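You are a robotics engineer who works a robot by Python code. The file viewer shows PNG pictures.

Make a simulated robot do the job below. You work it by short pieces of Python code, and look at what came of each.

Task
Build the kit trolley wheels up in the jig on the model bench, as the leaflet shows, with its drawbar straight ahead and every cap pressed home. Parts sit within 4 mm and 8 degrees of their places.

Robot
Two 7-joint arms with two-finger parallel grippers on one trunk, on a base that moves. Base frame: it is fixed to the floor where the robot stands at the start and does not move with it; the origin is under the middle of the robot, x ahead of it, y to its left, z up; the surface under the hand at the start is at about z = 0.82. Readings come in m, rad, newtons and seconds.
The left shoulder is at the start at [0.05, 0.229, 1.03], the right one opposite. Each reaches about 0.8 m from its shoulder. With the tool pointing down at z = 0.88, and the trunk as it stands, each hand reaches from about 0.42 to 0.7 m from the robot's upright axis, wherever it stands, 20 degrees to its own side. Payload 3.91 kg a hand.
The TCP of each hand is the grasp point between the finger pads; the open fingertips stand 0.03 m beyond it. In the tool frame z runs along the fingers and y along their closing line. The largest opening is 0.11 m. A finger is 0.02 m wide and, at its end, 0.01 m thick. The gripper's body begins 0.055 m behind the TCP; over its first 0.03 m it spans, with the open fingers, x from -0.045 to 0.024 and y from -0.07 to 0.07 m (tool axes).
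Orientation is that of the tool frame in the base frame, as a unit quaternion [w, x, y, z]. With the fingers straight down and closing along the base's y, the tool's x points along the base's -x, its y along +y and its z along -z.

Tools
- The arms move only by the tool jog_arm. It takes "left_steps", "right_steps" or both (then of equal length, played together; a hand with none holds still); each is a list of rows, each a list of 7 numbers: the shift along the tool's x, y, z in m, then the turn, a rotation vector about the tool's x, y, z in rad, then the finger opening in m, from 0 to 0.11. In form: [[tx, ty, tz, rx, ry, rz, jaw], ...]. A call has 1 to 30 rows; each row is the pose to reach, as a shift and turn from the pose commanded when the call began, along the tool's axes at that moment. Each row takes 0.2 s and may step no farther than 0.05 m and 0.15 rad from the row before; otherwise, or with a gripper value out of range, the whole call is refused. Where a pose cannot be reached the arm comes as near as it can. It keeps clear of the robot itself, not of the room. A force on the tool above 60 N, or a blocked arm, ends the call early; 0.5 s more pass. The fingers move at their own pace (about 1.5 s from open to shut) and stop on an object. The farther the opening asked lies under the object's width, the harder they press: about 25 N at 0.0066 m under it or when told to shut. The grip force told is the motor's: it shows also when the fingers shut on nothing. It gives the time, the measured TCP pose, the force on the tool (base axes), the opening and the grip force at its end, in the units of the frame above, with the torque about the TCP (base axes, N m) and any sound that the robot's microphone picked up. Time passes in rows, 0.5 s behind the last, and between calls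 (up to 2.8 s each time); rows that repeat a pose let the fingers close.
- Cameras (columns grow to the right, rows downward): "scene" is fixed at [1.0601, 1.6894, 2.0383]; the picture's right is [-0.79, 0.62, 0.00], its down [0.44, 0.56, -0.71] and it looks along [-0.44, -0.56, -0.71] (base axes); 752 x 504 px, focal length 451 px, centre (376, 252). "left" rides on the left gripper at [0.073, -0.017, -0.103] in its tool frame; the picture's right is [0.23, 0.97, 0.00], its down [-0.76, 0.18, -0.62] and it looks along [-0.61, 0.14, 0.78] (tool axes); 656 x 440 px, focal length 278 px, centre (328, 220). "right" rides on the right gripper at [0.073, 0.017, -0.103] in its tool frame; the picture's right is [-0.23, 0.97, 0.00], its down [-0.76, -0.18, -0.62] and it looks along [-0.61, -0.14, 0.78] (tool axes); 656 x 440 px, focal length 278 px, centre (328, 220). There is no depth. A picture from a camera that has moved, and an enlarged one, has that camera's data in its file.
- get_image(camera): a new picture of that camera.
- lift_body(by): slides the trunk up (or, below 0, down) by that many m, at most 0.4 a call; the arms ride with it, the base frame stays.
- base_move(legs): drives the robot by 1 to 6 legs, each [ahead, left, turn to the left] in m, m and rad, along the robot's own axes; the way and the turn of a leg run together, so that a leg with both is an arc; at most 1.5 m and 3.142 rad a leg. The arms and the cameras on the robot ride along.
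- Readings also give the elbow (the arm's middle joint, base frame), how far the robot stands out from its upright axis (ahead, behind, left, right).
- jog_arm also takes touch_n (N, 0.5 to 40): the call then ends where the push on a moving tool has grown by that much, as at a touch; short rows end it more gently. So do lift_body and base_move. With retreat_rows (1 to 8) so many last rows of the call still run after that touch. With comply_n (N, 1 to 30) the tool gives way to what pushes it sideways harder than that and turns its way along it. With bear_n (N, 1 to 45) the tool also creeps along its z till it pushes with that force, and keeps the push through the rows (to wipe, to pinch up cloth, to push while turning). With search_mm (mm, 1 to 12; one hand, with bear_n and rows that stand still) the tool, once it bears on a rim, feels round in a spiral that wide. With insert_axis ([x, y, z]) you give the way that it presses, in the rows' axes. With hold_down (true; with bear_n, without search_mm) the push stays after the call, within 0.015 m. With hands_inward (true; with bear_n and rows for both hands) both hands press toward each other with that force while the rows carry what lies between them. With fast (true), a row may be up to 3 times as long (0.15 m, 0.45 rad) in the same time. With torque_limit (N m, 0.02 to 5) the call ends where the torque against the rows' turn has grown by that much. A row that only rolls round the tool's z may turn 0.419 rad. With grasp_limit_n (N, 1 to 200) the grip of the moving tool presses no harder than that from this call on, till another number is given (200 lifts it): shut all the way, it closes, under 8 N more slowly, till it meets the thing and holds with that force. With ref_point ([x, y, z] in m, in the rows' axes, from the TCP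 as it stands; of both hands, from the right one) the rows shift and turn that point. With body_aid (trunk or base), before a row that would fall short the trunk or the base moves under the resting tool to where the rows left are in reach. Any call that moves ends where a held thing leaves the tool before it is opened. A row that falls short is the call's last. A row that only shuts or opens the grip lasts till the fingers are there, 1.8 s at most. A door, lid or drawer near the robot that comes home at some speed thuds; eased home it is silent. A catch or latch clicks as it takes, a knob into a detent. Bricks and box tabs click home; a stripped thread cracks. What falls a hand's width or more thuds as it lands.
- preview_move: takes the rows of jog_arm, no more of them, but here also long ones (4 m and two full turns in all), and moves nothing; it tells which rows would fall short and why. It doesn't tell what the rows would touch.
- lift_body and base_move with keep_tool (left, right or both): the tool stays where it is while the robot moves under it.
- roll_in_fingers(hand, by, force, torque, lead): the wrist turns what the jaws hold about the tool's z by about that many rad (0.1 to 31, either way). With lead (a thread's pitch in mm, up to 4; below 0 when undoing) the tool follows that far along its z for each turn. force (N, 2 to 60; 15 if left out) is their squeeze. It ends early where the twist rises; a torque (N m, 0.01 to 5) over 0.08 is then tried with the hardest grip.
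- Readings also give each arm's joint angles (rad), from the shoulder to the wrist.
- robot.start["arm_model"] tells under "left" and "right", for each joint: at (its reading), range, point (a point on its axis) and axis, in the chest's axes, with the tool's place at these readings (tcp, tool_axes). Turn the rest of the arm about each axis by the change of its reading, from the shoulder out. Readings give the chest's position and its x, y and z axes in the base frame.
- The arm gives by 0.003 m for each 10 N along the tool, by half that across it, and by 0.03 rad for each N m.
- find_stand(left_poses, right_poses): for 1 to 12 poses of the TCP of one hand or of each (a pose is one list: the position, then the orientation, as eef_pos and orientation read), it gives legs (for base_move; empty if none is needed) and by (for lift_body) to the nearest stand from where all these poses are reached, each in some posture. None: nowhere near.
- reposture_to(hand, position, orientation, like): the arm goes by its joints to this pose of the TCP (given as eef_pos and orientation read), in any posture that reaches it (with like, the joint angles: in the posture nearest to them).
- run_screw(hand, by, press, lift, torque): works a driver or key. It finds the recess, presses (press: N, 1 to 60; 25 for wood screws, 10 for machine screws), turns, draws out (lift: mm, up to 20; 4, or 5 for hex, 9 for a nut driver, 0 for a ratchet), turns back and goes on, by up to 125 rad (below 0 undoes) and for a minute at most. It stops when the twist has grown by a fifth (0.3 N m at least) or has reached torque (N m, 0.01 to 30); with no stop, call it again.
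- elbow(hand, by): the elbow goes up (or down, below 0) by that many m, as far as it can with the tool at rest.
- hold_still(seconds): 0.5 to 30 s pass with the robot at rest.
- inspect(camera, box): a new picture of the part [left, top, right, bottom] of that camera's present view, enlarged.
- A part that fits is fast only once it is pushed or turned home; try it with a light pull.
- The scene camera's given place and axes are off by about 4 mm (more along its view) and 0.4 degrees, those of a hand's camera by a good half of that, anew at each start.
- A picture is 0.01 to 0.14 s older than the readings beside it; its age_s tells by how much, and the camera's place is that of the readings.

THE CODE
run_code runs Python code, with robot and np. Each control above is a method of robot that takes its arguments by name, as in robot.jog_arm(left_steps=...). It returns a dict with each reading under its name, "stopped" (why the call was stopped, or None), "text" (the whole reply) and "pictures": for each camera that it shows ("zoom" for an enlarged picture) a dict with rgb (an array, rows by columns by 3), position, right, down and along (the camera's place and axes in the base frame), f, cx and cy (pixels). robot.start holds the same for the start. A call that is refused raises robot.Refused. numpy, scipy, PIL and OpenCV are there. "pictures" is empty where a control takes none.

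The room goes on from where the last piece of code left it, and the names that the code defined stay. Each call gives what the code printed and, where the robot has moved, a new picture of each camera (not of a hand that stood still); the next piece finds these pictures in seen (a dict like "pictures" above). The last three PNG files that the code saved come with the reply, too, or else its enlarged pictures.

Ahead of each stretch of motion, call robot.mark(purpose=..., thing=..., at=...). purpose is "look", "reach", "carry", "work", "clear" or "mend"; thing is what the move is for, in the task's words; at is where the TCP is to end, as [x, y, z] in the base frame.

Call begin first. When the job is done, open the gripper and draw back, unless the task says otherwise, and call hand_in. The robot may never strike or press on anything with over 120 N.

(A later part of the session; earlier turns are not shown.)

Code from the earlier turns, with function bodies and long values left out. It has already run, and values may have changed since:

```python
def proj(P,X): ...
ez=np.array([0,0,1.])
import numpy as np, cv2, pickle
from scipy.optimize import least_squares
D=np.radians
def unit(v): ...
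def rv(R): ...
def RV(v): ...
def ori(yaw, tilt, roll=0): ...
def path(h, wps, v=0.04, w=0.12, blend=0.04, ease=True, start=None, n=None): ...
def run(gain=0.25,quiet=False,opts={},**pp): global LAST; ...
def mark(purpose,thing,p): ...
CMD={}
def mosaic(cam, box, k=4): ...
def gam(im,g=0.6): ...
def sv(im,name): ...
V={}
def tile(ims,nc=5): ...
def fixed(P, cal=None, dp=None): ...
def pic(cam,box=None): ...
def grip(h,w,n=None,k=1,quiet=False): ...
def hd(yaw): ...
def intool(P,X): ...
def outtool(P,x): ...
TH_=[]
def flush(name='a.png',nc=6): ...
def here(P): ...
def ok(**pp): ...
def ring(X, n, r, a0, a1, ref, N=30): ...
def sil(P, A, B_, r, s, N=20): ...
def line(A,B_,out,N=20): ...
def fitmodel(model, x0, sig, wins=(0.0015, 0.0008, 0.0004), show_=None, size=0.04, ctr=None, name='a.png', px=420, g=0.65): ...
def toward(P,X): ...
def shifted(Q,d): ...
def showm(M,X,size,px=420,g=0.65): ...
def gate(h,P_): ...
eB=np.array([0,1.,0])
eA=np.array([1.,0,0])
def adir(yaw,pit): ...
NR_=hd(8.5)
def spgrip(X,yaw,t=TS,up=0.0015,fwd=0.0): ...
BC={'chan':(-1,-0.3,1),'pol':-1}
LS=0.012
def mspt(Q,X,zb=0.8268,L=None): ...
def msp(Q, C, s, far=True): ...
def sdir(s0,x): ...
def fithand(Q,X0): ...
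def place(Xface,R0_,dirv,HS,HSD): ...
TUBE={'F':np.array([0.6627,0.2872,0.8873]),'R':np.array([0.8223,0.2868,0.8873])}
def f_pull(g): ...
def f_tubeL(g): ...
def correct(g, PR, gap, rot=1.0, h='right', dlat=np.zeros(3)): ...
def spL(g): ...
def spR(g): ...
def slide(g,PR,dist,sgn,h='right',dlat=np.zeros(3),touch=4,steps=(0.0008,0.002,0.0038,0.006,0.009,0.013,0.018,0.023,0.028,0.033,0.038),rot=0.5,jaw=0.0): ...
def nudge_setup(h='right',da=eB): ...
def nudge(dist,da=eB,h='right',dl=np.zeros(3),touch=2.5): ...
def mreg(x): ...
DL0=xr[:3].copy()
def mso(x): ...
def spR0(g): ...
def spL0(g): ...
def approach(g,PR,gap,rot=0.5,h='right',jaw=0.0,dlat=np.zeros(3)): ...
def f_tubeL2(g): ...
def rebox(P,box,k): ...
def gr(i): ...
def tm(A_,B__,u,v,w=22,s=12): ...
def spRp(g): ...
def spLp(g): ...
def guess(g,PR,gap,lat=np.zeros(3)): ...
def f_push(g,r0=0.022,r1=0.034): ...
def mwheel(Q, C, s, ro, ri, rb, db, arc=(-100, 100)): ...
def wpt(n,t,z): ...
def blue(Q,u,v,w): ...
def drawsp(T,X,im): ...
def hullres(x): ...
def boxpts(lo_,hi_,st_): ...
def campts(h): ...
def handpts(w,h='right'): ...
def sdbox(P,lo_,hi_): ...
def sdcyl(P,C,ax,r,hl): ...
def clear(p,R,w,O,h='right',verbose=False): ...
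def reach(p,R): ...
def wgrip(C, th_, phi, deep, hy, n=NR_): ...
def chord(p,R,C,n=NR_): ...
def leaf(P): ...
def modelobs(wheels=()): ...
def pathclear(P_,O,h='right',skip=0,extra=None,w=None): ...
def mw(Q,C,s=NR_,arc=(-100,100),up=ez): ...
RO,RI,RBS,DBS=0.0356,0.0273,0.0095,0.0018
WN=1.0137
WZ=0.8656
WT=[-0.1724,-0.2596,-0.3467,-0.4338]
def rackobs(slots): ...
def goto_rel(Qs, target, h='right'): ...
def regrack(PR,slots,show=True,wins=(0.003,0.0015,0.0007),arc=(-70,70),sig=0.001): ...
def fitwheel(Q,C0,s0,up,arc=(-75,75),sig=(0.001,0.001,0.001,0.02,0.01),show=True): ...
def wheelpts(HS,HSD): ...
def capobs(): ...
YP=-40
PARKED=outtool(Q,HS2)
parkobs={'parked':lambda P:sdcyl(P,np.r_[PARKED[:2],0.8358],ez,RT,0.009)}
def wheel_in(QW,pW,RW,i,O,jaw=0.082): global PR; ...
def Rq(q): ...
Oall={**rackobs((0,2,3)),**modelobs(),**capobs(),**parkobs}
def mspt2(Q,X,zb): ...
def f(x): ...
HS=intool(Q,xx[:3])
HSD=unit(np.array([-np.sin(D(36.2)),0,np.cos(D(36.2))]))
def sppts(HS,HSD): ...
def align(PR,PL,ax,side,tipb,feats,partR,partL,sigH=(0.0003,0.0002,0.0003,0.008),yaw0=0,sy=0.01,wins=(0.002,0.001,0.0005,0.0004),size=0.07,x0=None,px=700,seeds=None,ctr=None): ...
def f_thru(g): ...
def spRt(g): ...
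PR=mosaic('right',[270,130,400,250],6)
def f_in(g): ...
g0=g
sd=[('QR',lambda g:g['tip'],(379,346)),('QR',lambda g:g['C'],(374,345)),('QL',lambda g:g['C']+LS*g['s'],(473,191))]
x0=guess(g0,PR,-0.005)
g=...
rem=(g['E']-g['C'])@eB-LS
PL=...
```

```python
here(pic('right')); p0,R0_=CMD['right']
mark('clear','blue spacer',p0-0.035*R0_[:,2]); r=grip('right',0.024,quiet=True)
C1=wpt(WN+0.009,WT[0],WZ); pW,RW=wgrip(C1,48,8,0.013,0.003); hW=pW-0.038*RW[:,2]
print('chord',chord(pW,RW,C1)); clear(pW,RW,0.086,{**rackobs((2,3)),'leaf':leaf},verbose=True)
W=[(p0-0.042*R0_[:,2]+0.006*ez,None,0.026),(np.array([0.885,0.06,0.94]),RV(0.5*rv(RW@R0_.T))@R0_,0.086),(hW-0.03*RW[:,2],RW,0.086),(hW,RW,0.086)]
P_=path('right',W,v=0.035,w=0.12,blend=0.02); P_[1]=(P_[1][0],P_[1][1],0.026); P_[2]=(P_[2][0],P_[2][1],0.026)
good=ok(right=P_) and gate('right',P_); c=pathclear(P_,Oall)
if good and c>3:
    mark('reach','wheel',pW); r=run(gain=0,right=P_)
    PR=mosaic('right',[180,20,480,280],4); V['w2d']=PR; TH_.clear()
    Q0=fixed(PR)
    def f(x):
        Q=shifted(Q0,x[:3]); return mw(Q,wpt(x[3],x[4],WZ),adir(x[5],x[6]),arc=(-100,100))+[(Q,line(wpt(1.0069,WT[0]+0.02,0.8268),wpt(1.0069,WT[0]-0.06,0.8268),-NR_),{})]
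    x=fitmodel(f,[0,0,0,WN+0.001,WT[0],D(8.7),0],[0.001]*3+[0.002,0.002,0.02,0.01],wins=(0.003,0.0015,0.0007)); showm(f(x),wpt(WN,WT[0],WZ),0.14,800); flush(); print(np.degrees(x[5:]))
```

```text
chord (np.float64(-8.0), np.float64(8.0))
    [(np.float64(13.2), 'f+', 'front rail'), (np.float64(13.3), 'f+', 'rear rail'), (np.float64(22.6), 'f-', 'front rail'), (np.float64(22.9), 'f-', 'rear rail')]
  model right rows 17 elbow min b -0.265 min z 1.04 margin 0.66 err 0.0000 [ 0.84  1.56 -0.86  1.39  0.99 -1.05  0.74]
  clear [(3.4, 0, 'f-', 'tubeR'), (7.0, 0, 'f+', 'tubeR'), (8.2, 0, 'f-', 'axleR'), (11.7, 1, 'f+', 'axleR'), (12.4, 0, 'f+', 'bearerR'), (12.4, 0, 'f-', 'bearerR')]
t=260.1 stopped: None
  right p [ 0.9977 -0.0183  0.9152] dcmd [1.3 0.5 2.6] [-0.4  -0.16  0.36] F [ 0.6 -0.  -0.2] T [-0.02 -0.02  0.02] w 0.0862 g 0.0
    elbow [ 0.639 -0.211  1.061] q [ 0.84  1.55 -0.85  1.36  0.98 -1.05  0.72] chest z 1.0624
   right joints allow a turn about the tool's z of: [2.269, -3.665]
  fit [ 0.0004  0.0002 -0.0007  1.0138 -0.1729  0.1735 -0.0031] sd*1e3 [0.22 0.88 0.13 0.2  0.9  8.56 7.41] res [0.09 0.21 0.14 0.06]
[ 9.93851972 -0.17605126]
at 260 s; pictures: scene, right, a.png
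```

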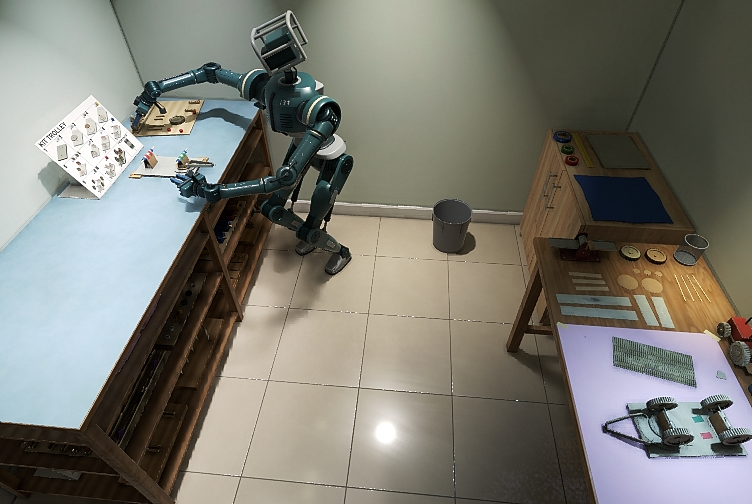

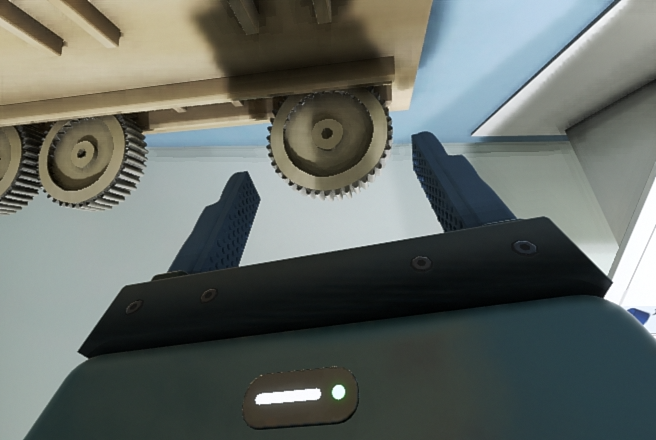

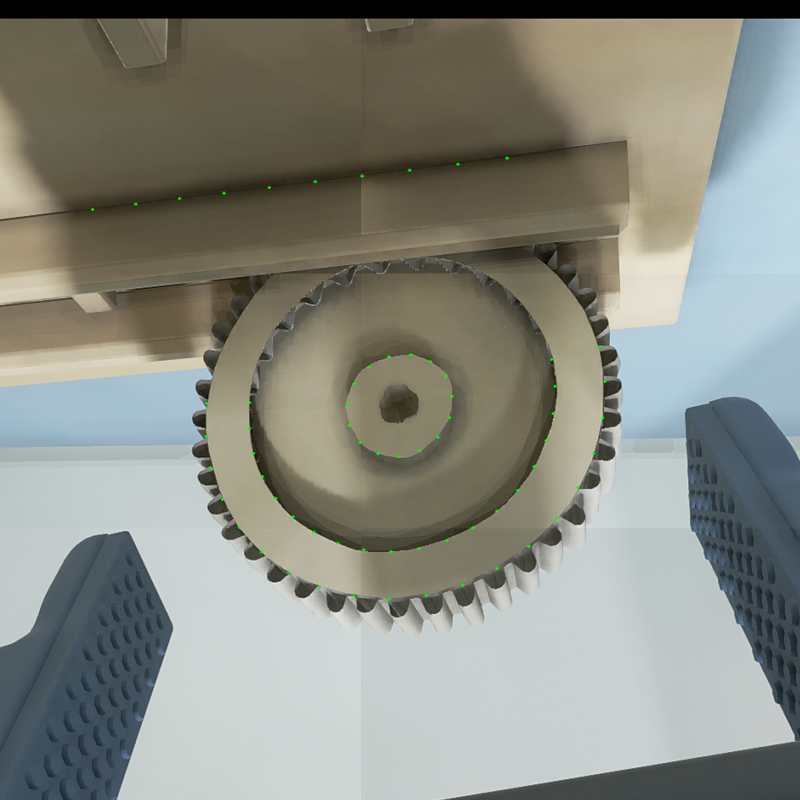

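```python
QW=shifted(Q0,x[:3]); C1=wpt(x[3]+0.009,x[4],WZ); pW,RW=wgrip(C1,48,8,0.013,0.003)
CMD['right']=[QW['tcp'][0].copy(),QW['tcp'][1].copy()]
P_=path('right',[(pW,RW,0.084)],v=0.012)
r=run(gain=0,opts={'grasp_limit_n':18},right=P_+[(pW,RW,0.084),(pW,RW,0.0)])
PR=mosaic('right',[230,90,430,260],4); V['w2e']=PR
Q=here(PR); TH_.clear(); Cw=C1-0.009*NR_-x[:3]; Cw=Cw-intool(Q,Cw)[1]*Q['tcp'][1][:,1]
HS,HSD=fitwheel(Q,Cw,NR_,ez,arc=(-110,110),sig=(0.0015,0.0015,0.0015,0.008,0.008)); flush(); print(HS,HSD)
HSD[1]=0; HSD=unit(HSD); WP=wheelpts(HS,HSD)
pf,Rf=place([0.8223,0.3496+0.013,0.8872],ori(-90,-42),hd(90),HS,HSD); p0,R0_=CMD['right']
W=[(p0+0.03*ez,None),(p0+0.065*ez-0.07*NR_,RV(0.15*rv(Rf@R0_.T))@R0_),(np.array([0.845,0.17,0.985]),RV(0.8*rv(Rf@R0_.T))@R0_),(pf+[0,0.004,0.072],Rf),(pf,Rf)]
P_=[(p0+0.004*ez,R0_,0.0)]+path('right',W,v=0.034,w=0.12,blend=0.014); good=ok(right=P_) and gate('right',P_); print(len(P_))
Oall={**rackobs((2,3)),**modelobs(),**capobs(),**parkobs}
pathclear(P_,Oall,extra=WP,w=0.077); pathclear(P_,Oall,extra=WP,w=0.077,skip=3); print(np.round([p+R@HS for p,R,j in P_],3))
```

```text
t=262.7 stopped: None
  right p [ 1.0243 -0.018   0.8857] dcmd [2.  1.3 1.1] [ 0.09 -0.13 -0.19] F [0.3 0.3 0.1] T [0.01 0.01 0.  ] w 0.0763 g 14.9
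    elbow [ 0.649 -0.193  1.04 ] q [ 0.83  1.45 -0.85  1.2   0.96 -0.99  0.66] chest z 1.0624
   right joints allow a turn about the tool's z of: [2.269, -3.665]
  fit [ 1.0288 -0.0196  0.8667 -0.0013 -0.003 ] sd*1e3 [0.25 0.05 0.07 7.12 6.84] res [0.15 0.23 0.13]
[ 0.00795876 -0.00016643  0.01751481] [-0.74224514  0.00737394  0.67008789]
  model right rows 22 elbow min b -0.256 min z 0.99 margin 0.74 err 0.0000 [ 1.15  0.88 -0.86  1.17  1.51 -1.14 -0.5 ]
22
  clear [(0.7, 0, 'part', 'rear rail'), (3.6, 0, 'part', 'front rail'), (5.1, 0, 'part', 'tray'), (5.5, 19, 'part', 'axleR'), (14.4, 21, 'part', 'plate'), (16.0, 0, 'f+', 'rear rail')]
  clear [(5.5, 19, 'part', 'axleR'), (14.4, 21, 'part', 'plate'), (19.2, 21, 'cam', 'axleR'), (19.2, 21, 'cam', 'tubeR'), (21.6, 21, 'part', 'tray'), (28.2, 16, 'part', 'tubeR')]
[[ 1.029 -0.02   0.871]
 [ 1.029 -0.02   0.878]
 [ 1.023 -0.02   0.898]
 [ 0.995 -0.024  0.914]
 [ 0.966 -0.026  0.928]
 [ 0.948 -0.008  0.935]
 [ 0.934  0.018  0.939]
 [ 0.92   0.044  0.944]
 [ 0.906  0.07   0.948]
 [ 0.892  0.096  0.953]
 [ 0.878  0.121  0.957]
 [ 0.863  0.147  0.962]
 [ 0.85   0.173  0.966]
 [ 0.843  0.205  0.965]
 [ 0.839  0.238  0.964]
 [ 0.835  0.271  0.963]
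 [ 0.83   0.304  0.962]
 [ 0.826  0.337  0.96 ]
 [ 0.823  0.364  0.953]
 [ 0.822  0.365  0.922]
 [ 0.822  0.363  0.898]
 [ 0.822  0.363  0.887]]
at 263 s; pictures: scene, right, a.png
```

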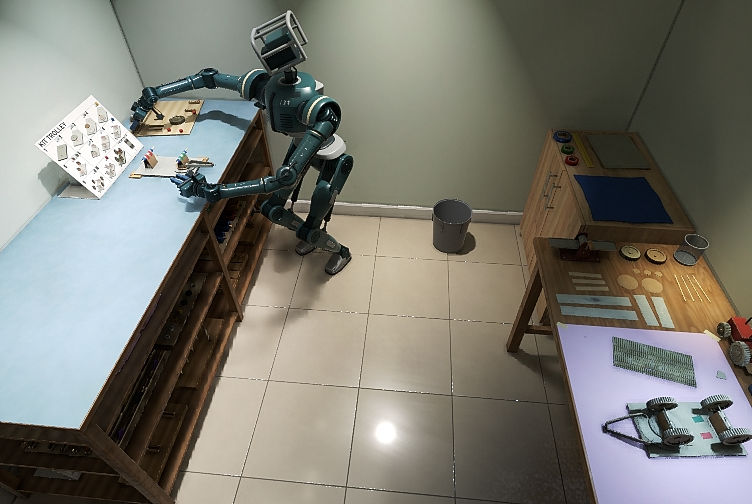

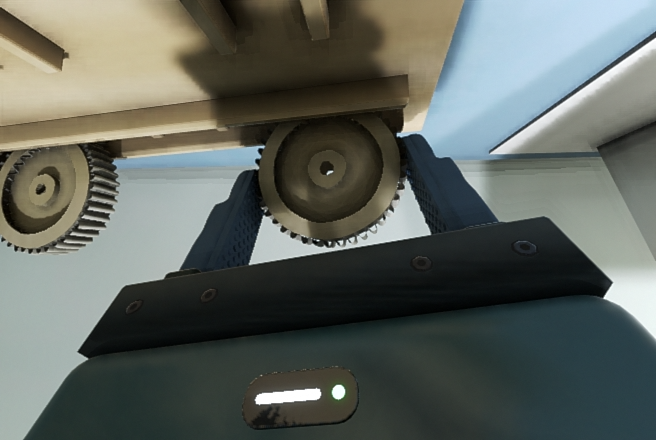

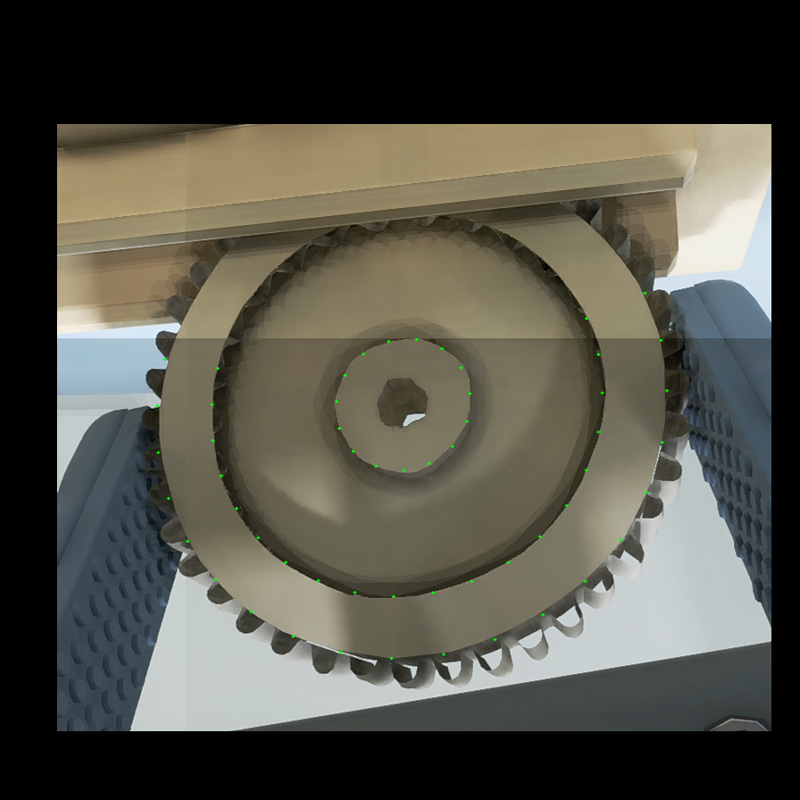

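```python
pf=pf+0.002*eB
W=[(p0+0.03*ez,None),(p0+0.065*ez-0.07*NR_,RV(0.15*rv(Rf@R0_.T))@R0_),(np.array([0.845,0.17,0.98]),RV(0.8*rv(Rf@R0_.T))@R0_),(pf+[0,0.005,0.07],Rf),(pf,Rf)]
P_=[(p0+0.004*ez-0.0005*NR_,R0_,0.0)]+path('right',W,v=0.034,w=0.12,blend=0.014)
mark('carry','wheel',pf-0.04*eB); r=run(gain=0,right=P_)
PR=mosaic('right',[230,80,430,260],5); V['wRL1']=PR
PL=mosaic('left',[305,60,430,145],6); V['wRL1l']=PL
sv(tile([gam(PR['rgb'],0.7),gam(PL['rgb'],0.7)],2),'a.png')
```

```text
t=267.5 stopped: None
  right p [0.822  0.3582 0.9078] dcmd [-0.1 -0.6  2.3] [0.23 0.05 0.01] F [-0.6 -0.  -0.3] T [0.02 0.03 0.03] w 0.0763 g 15.0
    elbow [ 0.669 -0.02   0.98 ] q [ 1.1   0.85 -0.76  1.17  1.45 -1.18 -0.51] chest z 1.063
   right joints allow a turn about the tool's z of: [3.491, -2.443]
at 268 s; pictures: scene, right, a.png
```

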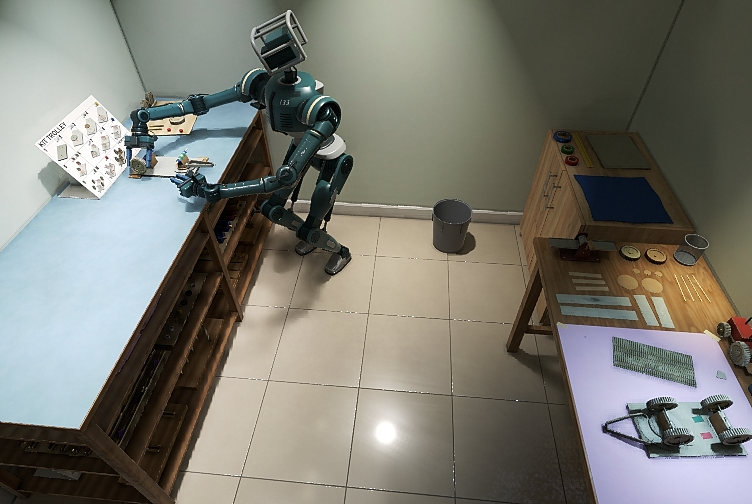

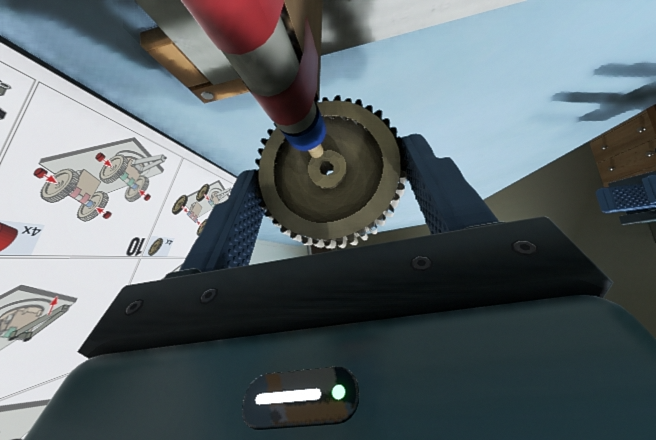

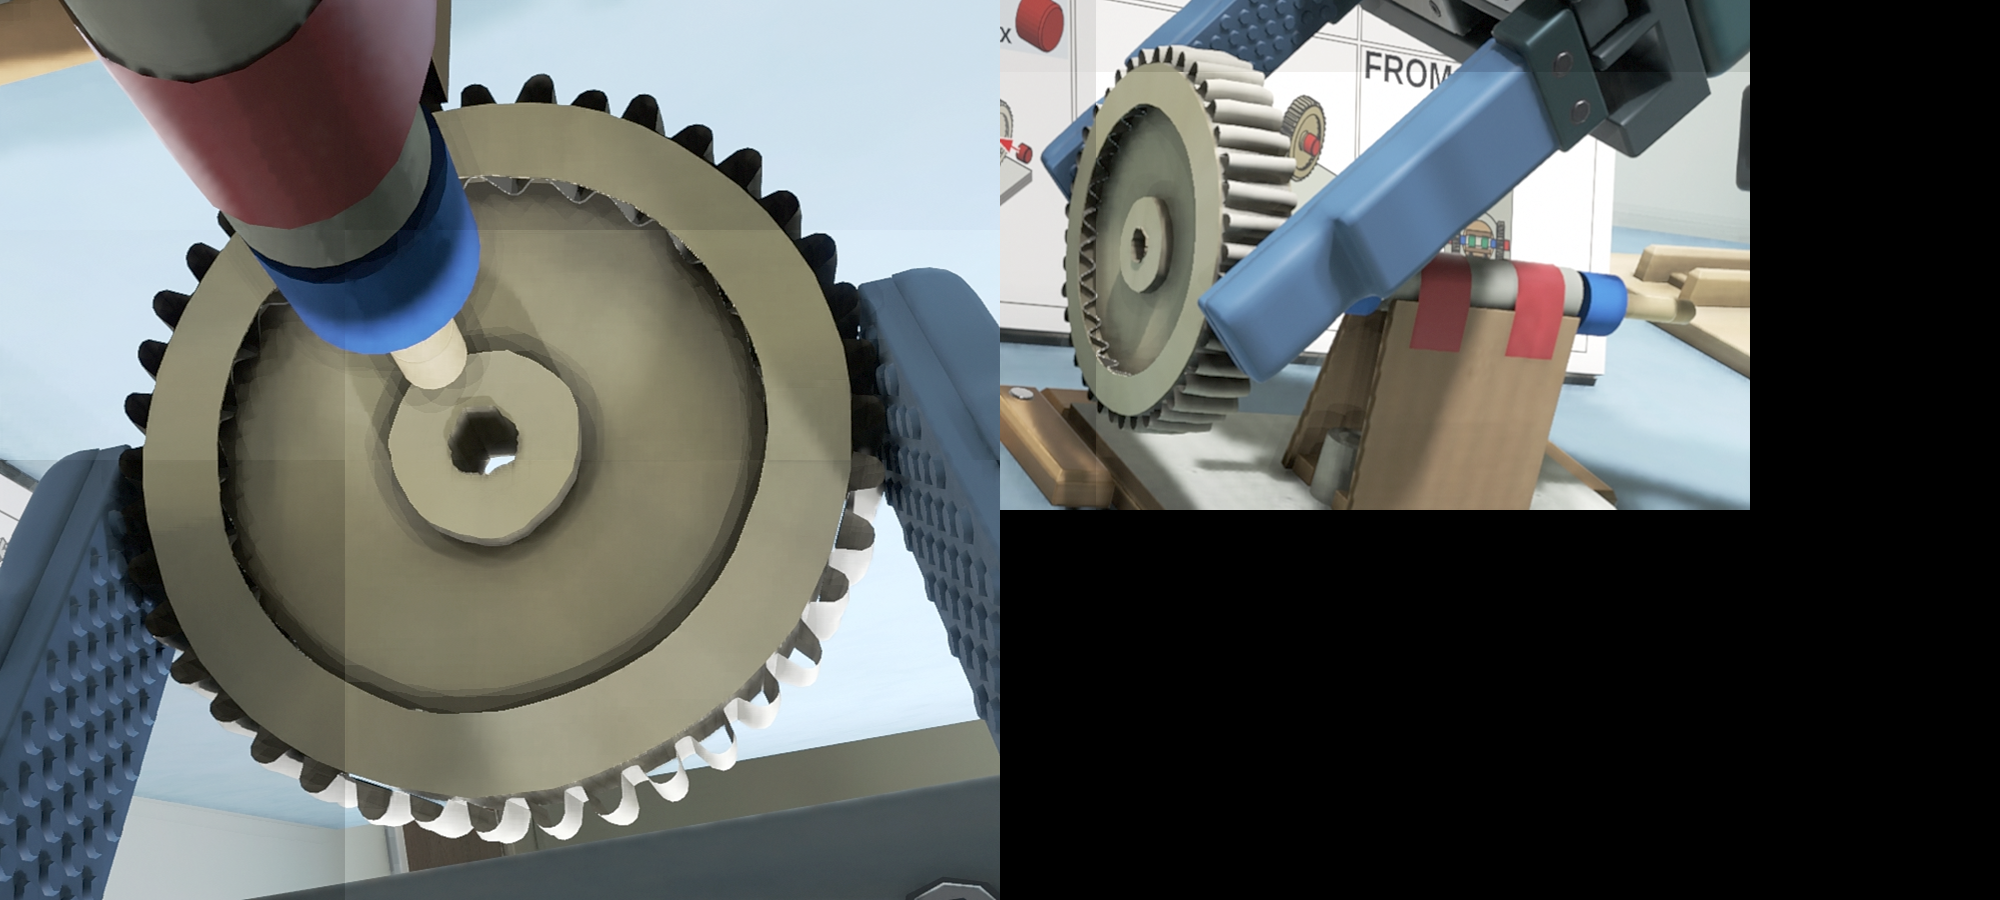

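```python
WW=0.018
def f_pullw(g):
    QR,QL,E,d,tip,da=g['QR'],g['QL'],g['E'],g['d'],g['tip'],g['da']; w=toward(QR,E)
    M=[(QR,ring(E,d,0.007,-65,65,w,24),{}),(QR,ring(tip-0.0025*da,da,0.003,-75,75,w,16),{'pol':-1})]
    M+=[(QR,sil(QR,tip-0.011*da,tip-0.003*da,0.003,s,8),{'pol':-1}) for s in (1,-1)]
    return M
def whR(g,arc=(-120,130)):
    Q,C,s=g['QR'],g['C'],g['s']
    return [(Q,ring(C,s,RI,*arc,ez,50),{}),(Q,ring(C,s,RO,*arc,ez,50),{}),(Q,ring(C+DBS*s,s,RBS,*arc,ez,30),{})]
def whL(g):
    Q,s=g['QL'],g['s']; C=g['C']+WW*s; w=toward(Q,C)
    return [(Q,ring(C,s,RI,0,355,w,60),{}),(Q,ring(C,s,RO,0,355,w,60),{}),(Q,ring(C-DBS*s,s,RBS,0,350,w,30),{})]
TH_.clear()
sd=[('QR',lambda g:g['tip']-0.0025*g['da'],(436,358)),('QR',lambda g:g['C']+DBS*g['s'],(483,443)),('QL',lambda g:g['C']+(WW-DBS)*g['s'],(139,244))]
g=align(PR,PL,'R',1,0.3496,lambda g:f_pullw(g)+f_tubeL(g),whR,whL,sigH=(0.0004,0.0002,0.0004,0.008),size=0.125,px=950,sy=0.004,wins=(0.001,0.0007,0.0005),seeds=sd,ctr=lambda g:g['tip']-0.012*eB); flush(nc=2)
```

```text
fit [-0.0004 -0.002   0.0004 -0.0008  0.0003  0.001  -0.0033  0.0012  0.0639 -0.     -0.0003 -0.      0.0002  0.0004 -0.0002 -0.0001] sd*1e3 [0.1  0.2  0.1  0.45 0.4  0.13 3.04 2.63 0.32 0.13 0.12 0.05 0.16 3.51 2.98 1.9 ] res [0.01 0.01 0.01 0.13 0.06 0.13 0.18 0.14 0.19 0.2  0.15 0.3  0.13]
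  gap 13.93 mm  lateral a -0.95 z 2.16  axis err deg [-0.43  0.   -0.06] tip b 0.3490 tube yaw -0.19
at 268 s; pictures: a.png
```

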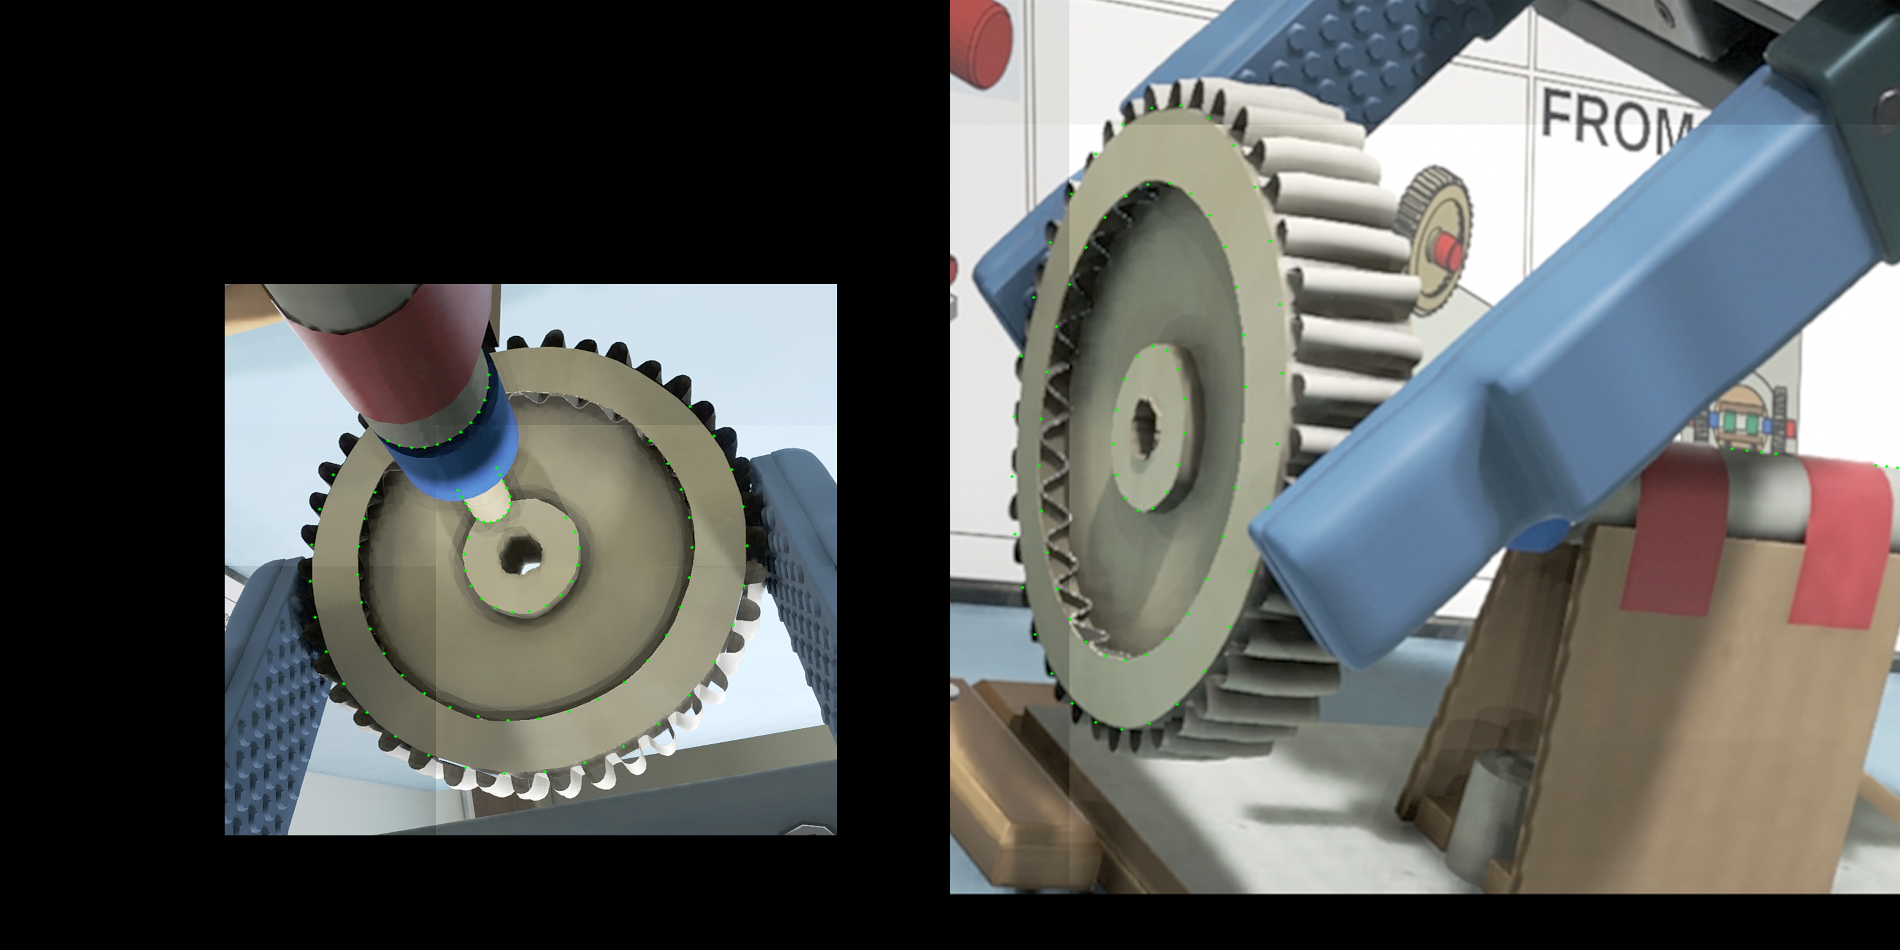

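```python
def approach(g,PR,gap,rot=0.5,h='right',jaw=0.0,dlat=np.zeros(3),ts=(0.3,0.65,0.9,1.0)):
    p1,R1_=correct(g,PR,gap,rot,h,dlat); p0,R0_=CMD[h]; v=p1-p0; al=(v@g['da'])*g['da']
    return run(gain=0,**{h:[(p0+al*t+(v-al)*min(1,t*1.4),RV(t*rv(R1_@R0_.T))@R0_,jaw) for t in ts]})
r=approach(g,PR,0.002); g0=g
PR=mosaic('right',[230,80,430,260],5); V['wRL2']=PR
PL=mosaic('left',[305,60,430,145],6); V['wRL2l']=PL
TH_.clear()
g=align(PR,PL,'R',1,0.3496,lambda g:f_pullw(g)+f_tubeL(g),whR,whL,sigH=(0.0002,0.0002,0.0002,0.004),size=0.09,px=900,sy=0.004,wins=(0.0016,0.001,0.0006,0.0005),x0=guess(g0,PR,0.002),ctr=lambda g:g['tip']); flush(nc=2)
```

```text
t=268.7 stopped: None
  right p [0.8228 0.3463 0.9056] dcmd [ 0.2 -0.4  0.7] [-0.42 -0.11  0.04] F [-1.7 -0.7 -1.1] T [0.02 0.04 0.  ] w 0.0763 g 14.9
    elbow [ 0.669 -0.033  0.983] q [ 1.1   0.9  -0.8   1.2   1.49 -1.16 -0.51] chest z 1.0631
   right joints allow a turn about the tool's z of: [3.491, -2.443]
  fit [ 0.001  -0.0026  0.001  -0.0008  0.0004  0.0011 -0.0051  0.0016  0.0638 -0.     -0.0004 -0.      0.0002  0.0021 -0.0002 -0.0001] sd*1e3 [0.09 0.2  0.09 0.47 0.42 0.14 2.97 2.63 0.37 0.13 0.11 0.05 0.13 2.82 3.05 1.9 ] res [0.02 0.02 0.18 0.19 0.06 0.11 0.3  0.17 0.18 0.24 0.22 0.26 0.15]
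  gap 1.44 mm  lateral a 0.65 z -0.45  axis err deg [ 0.22 -0.   -0.11] tip b 0.3489 tube yaw -0.29
at 269 s; pictures: scene, right, a.png
```

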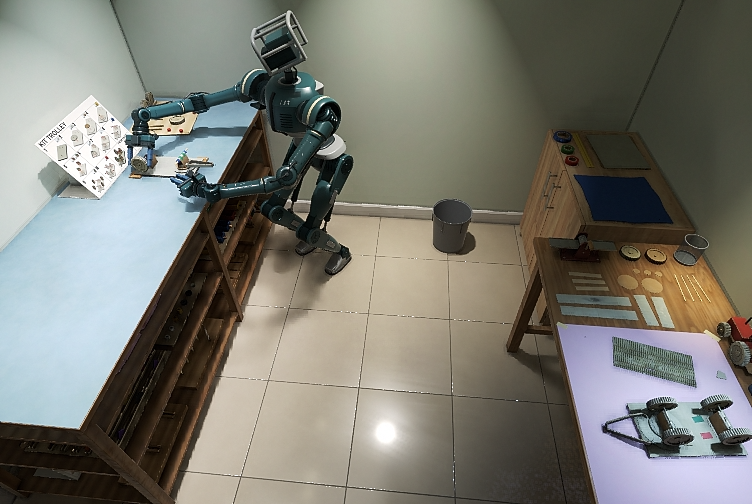

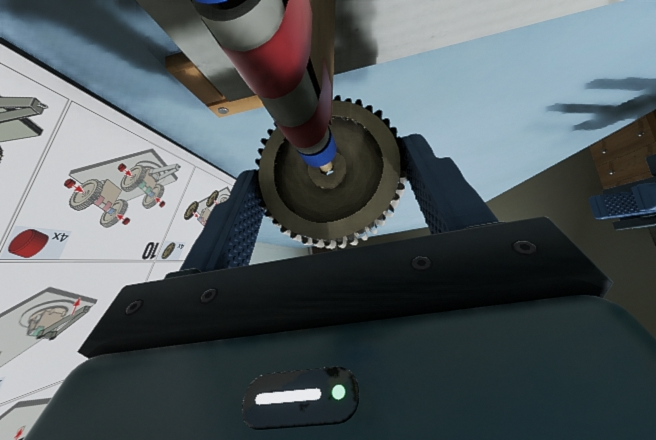

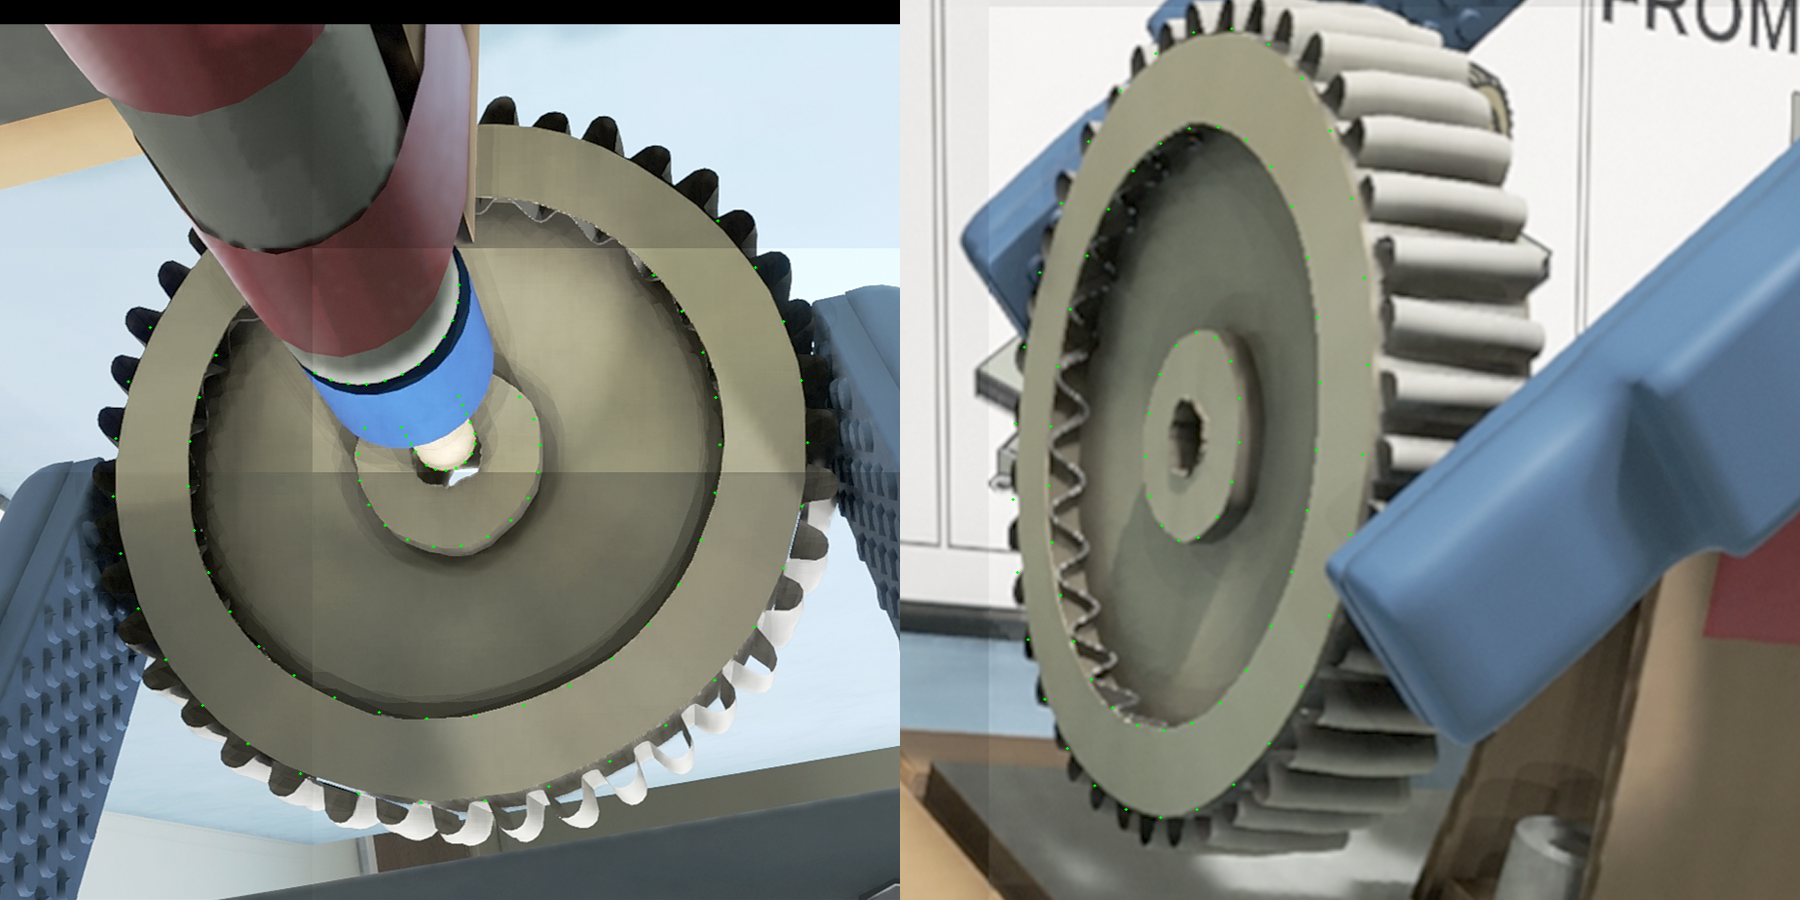

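```python
mark('work','wheel',CMD['right'][0]-0.0245*eB)
r=slide(g,PR,0.011,-1,dlat=np.array([0,0,0.0001]),touch=2.5,steps=(0.0004,0.0015,0.003,0.005,0.008))
PR=mosaic('right',[230,80,430,260],5); V['wRL3']=PR
PL=mosaic('left',[305,60,430,145],6); V['wRL3l']=PL
sv(np.vstack([gam(V['wRL2l']['rgb'],0.7)[130:400],gam(PL['rgb'],0.7)[130:400]]),'a.png'); sv(gam(PR['rgb'],0.7)[200:700,200:800],'b.png')
```

```text
t=270.2 stopped: None
  right p [0.8237 0.3353 0.9061] dcmd [ 2.4 -0.4  1.8] [ 0.02  0.04 -0.04] F [0.2 0.3 1.2] T [-0.02  0.02 -0.03] w 0.0763 g 15.3
    elbow [ 0.671 -0.044  0.983] q [ 1.08  0.93 -0.79  1.23  1.5  -1.16 -0.51] chest z 1.0631
   right joints allow a turn about the tool's z of: [3.491, -2.443]
at 270 s; pictures: scene, right, a.png, b.png
```

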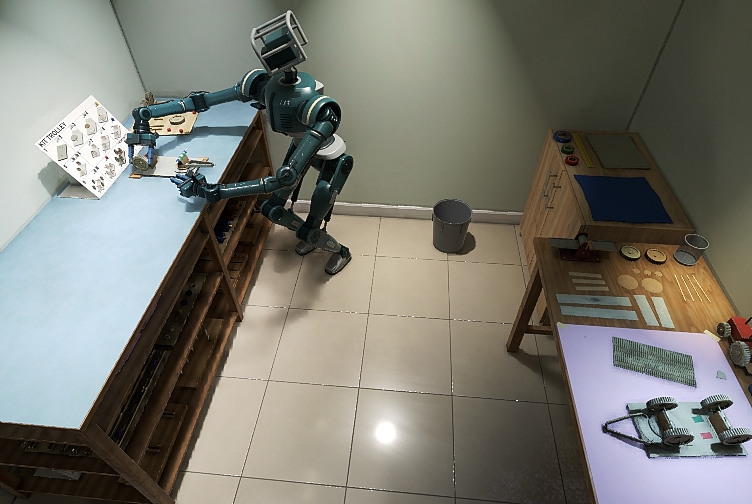

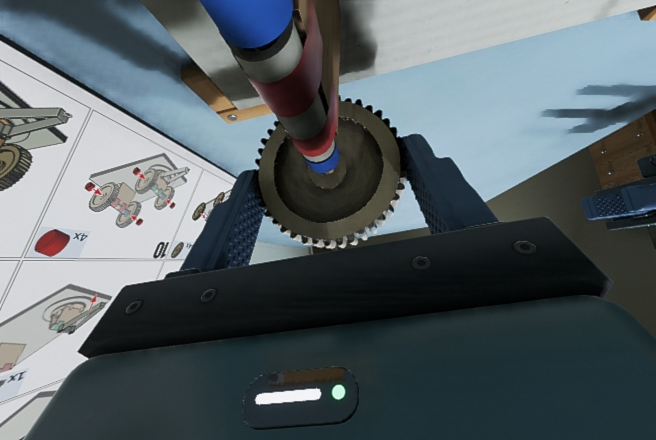

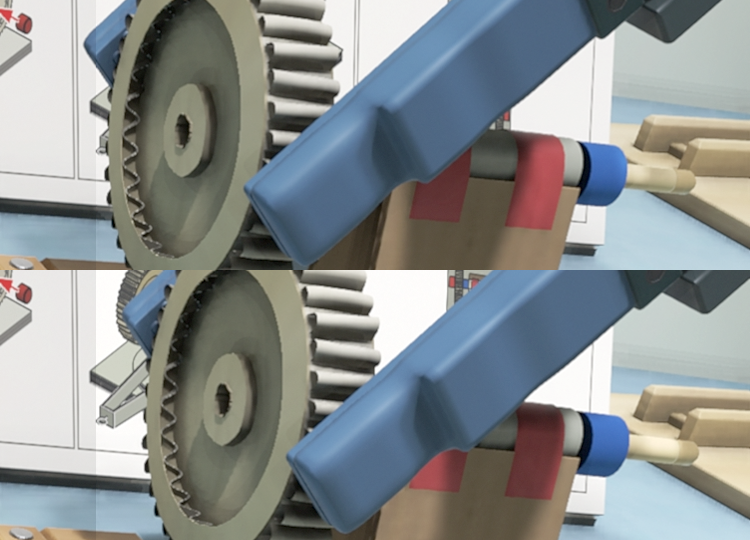

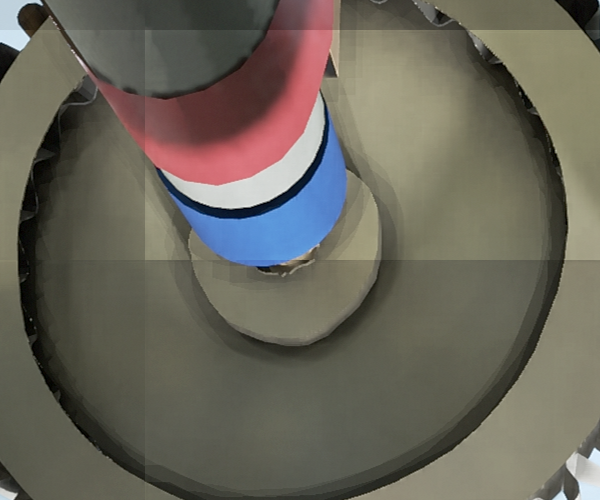

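```python
g0=g; TH_.clear()
g=align(PR,PL,'R',1,0.3496,lambda g:f_pullw(g)[:1]+f_tubeL(g)[:2],whR,whL,sigH=(0.0002,0.0002,0.0002,0.004),size=0.09,px=700,sy=0.003,wins=(0.0016,0.001,0.0006,0.0005),x0=guess(g0,PR,-0.0096),ctr=lambda g:g['tip']); flush(nc=2)
rem=(g['C']-g['E'])@eB-LS; print('left',rem)
if 0.011<rem<0.017:
    g['lat']=np.clip(g['lat'],-0.0009,0.0009)
    r=slide(g,PR,rem-0.0005,-1,touch=2,steps=(0.0015,0.0045,0.008,0.0105))
    PL=mosaic('left',[305,60,430,145],6); V['wRL4l']=PL; PR=mosaic('right',[230,80,430,260],5); V['wRL4']=PR
    sv(tile([gam(PL['rgb'],0.7),gam(PR['rgb'],0.7)[200:700,200:800]],2),'b.png')
```

```text
fit [ 0.0008 -0.0011 -0.0006 -0.0009  0.0005  0.0011 -0.0061  0.0016  0.0638 -0.     -0.0006  0.      0.0002  0.003   0.0005 -0.0001] sd*1e3 [0.08 0.2  0.08 0.48 0.43 0.14 2.62 4.   1.5  0.15 0.1  0.05 0.13 2.96 3.04 2.  ] res [0.01 0.04 0.11 0.19 0.16 0.27 0.2  0.28 0.14]
  gap -9.04 mm  lateral a 1.28 z 0.49  axis err deg [ 0.24 -0.   -0.11] tip b 0.3489 tube yaw -0.35
left 0.014774368066624143
t=271.7 stopped: None
  right p [0.821  0.3213 0.9056] dcmd [-0.8  1.1 -0.1] [ 0.32 -0.02  0.23] F [-0.6  2.6  0.4] T [ 0.03 -0.   -0.02] w 0.0763 g 14.8
    elbow [ 0.673 -0.06   0.983] q [ 1.04  0.98 -0.77  1.28  1.53 -1.15 -0.5 ] chest z 1.0631
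   right joints allow a turn about the tool's z of: [3.491, -2.443]
at 272 s; pictures: scene, right, a.png, b.png
```

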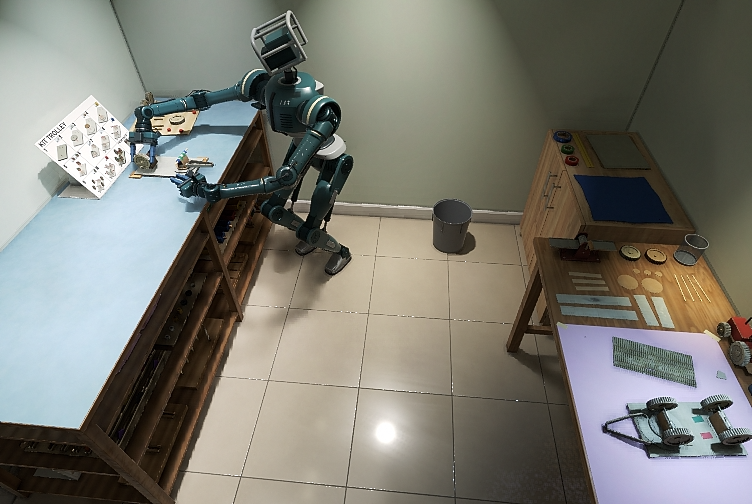

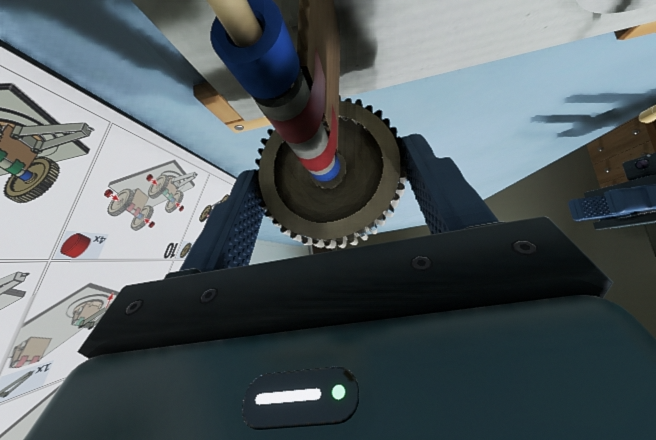

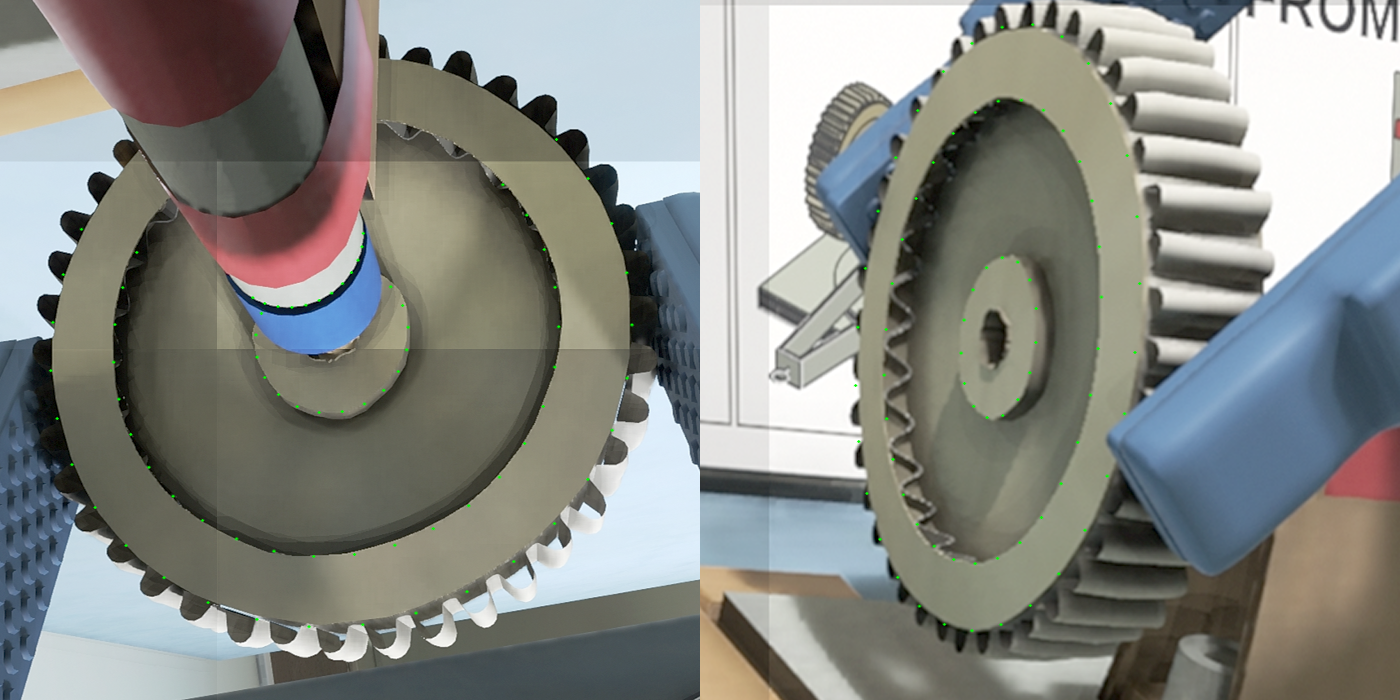

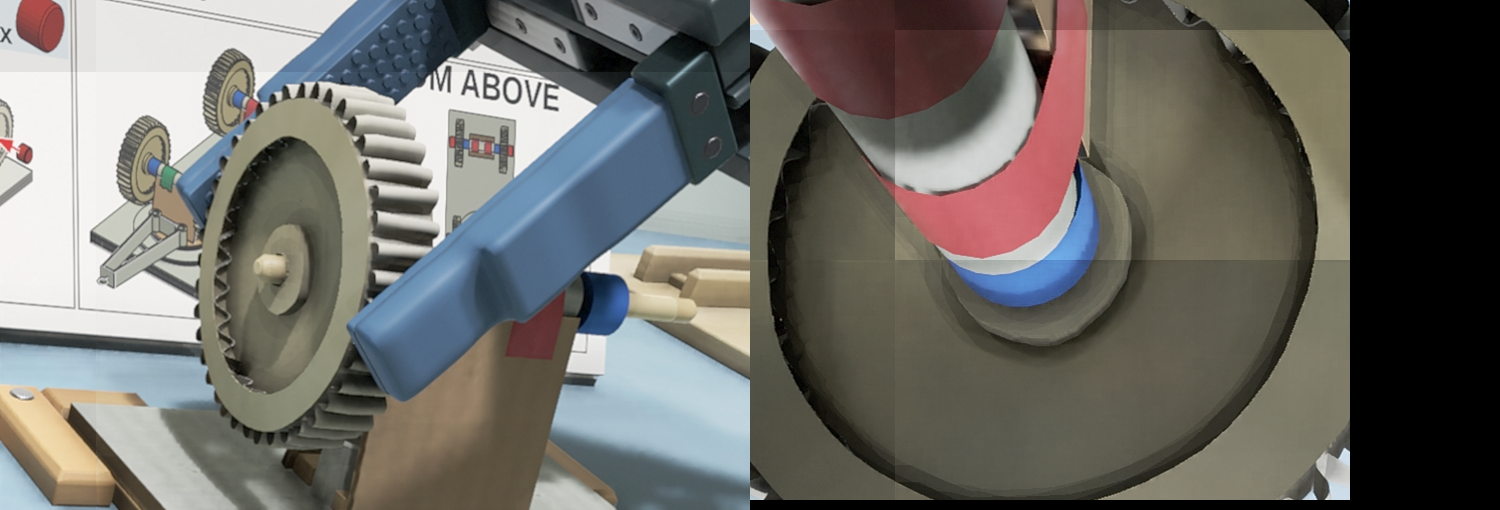

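```python
here(PR); p0,R0_=CMD['right']
mark('clear','wheel',p0-0.06*R0_[:,2]); r=run(gain=0,right=[(p0+0.0006*eB,R0_,0.088)])
p0,R0_=CMD['right']
pK,RK=spgrip(PARKED,YP,48,0.002,0.0); hK=pK+0.035*ez
W=[(p0-0.06*R0_[:,2]+0.005*ez,None,0.088),(np.array([0.835,0.06,0.97]),RV(0.5*rv(RK@R0_.T))@R0_,0.088),(hK+[-0.004,0.012,0.02],RK,0.088),(hK,RK,0.088)]
P_=path('right',W,v=0.036,w=0.13,blend=0.02); good=ok(right=P_) and gate('right',P_)
Oall={**rackobs((2,3)),**modelobs((('R',1),)),**capobs(),**parkobs}; c=pathclear(P_,Oall)
if good and c>3:
    mark('reach','wheel',pK); r=run(gain=0,right=P_)
    PR=mosaic('right',[230,90,430,260],4); V['w1f']=PR; Q=here(PR); TH_.clear()
    f=lambda x:mw(Q,np.r_[x[:2],0.8448+x[2]],-ez,arc=(0,355),up=eA)
    x=fitmodel(f,[PARKED[0],PARKED[1],0],[0.003,0.003,0.001],wins=(0.003,0.0015,0.0007)); showm(f(x),np.r_[x[:2],0.845],0.11,600)
    PL=mosaic('left',[320,60,429,145],6); V['wRL5l']=PL; TH_.append(gam(PL['rgb'],0.7)); flush(nc=2)
```

```text
t=272.4 stopped: None
  right p [0.8208 0.3208 0.9057] dcmd [-0.3 -2.   0.7] [-0.44  0.08  0.03] F [-1.2 -0.5 -0.1] T [-0.02 -0.01  0.02] w 0.0888 g 0.0
    elbow [ 0.673 -0.06   0.983] q [ 1.04  0.98 -0.77  1.28  1.52 -1.15 -0.5 ] chest z 1.0631
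   right joints allow a turn about the tool's z of: [3.491, -2.443]
  model right rows 18 elbow min b -0.265 min z 0.98 margin 0.21 err 0.0000 [ 0.87  1.83 -1.16  1.97  0.82 -1.54 -1.18]
  clear [(4.3, 0, 'f-', 'wheelR1'), (6.7, 0, 'f+', 'wheelR1'), (19.3, 17, 'f+', 'parked'), (19.3, 17, 'f-', 'parked'), (27.0, 0, 'f-', 'bearerR'), (29.1, 0, 'f+', 'bearerR')]
t=276.4 stopped: None
  right p [ 0.8509 -0.1085  0.8938] dcmd [ 1.7 -1.5  2.1] [-0.38  0.15 -0.04] F [-0.3  0.3 -0.2] T [ 0.01  0.01 -0.01] w 0.0888 g 0.0
    elbow [ 0.593 -0.267  1.107] q [ 0.89  1.84 -1.16  1.95  0.83 -1.54 -1.21] chest z 1.0602
   right joints allow a turn about the tool's z of: [4.363, -1.92]
  fit [ 0.8635 -0.1189  0.0003] sd*1e3 [0.09 0.07 0.29] res [0.21 0.2  0.13]
at 276 s; pictures: scene, right, a.png
```

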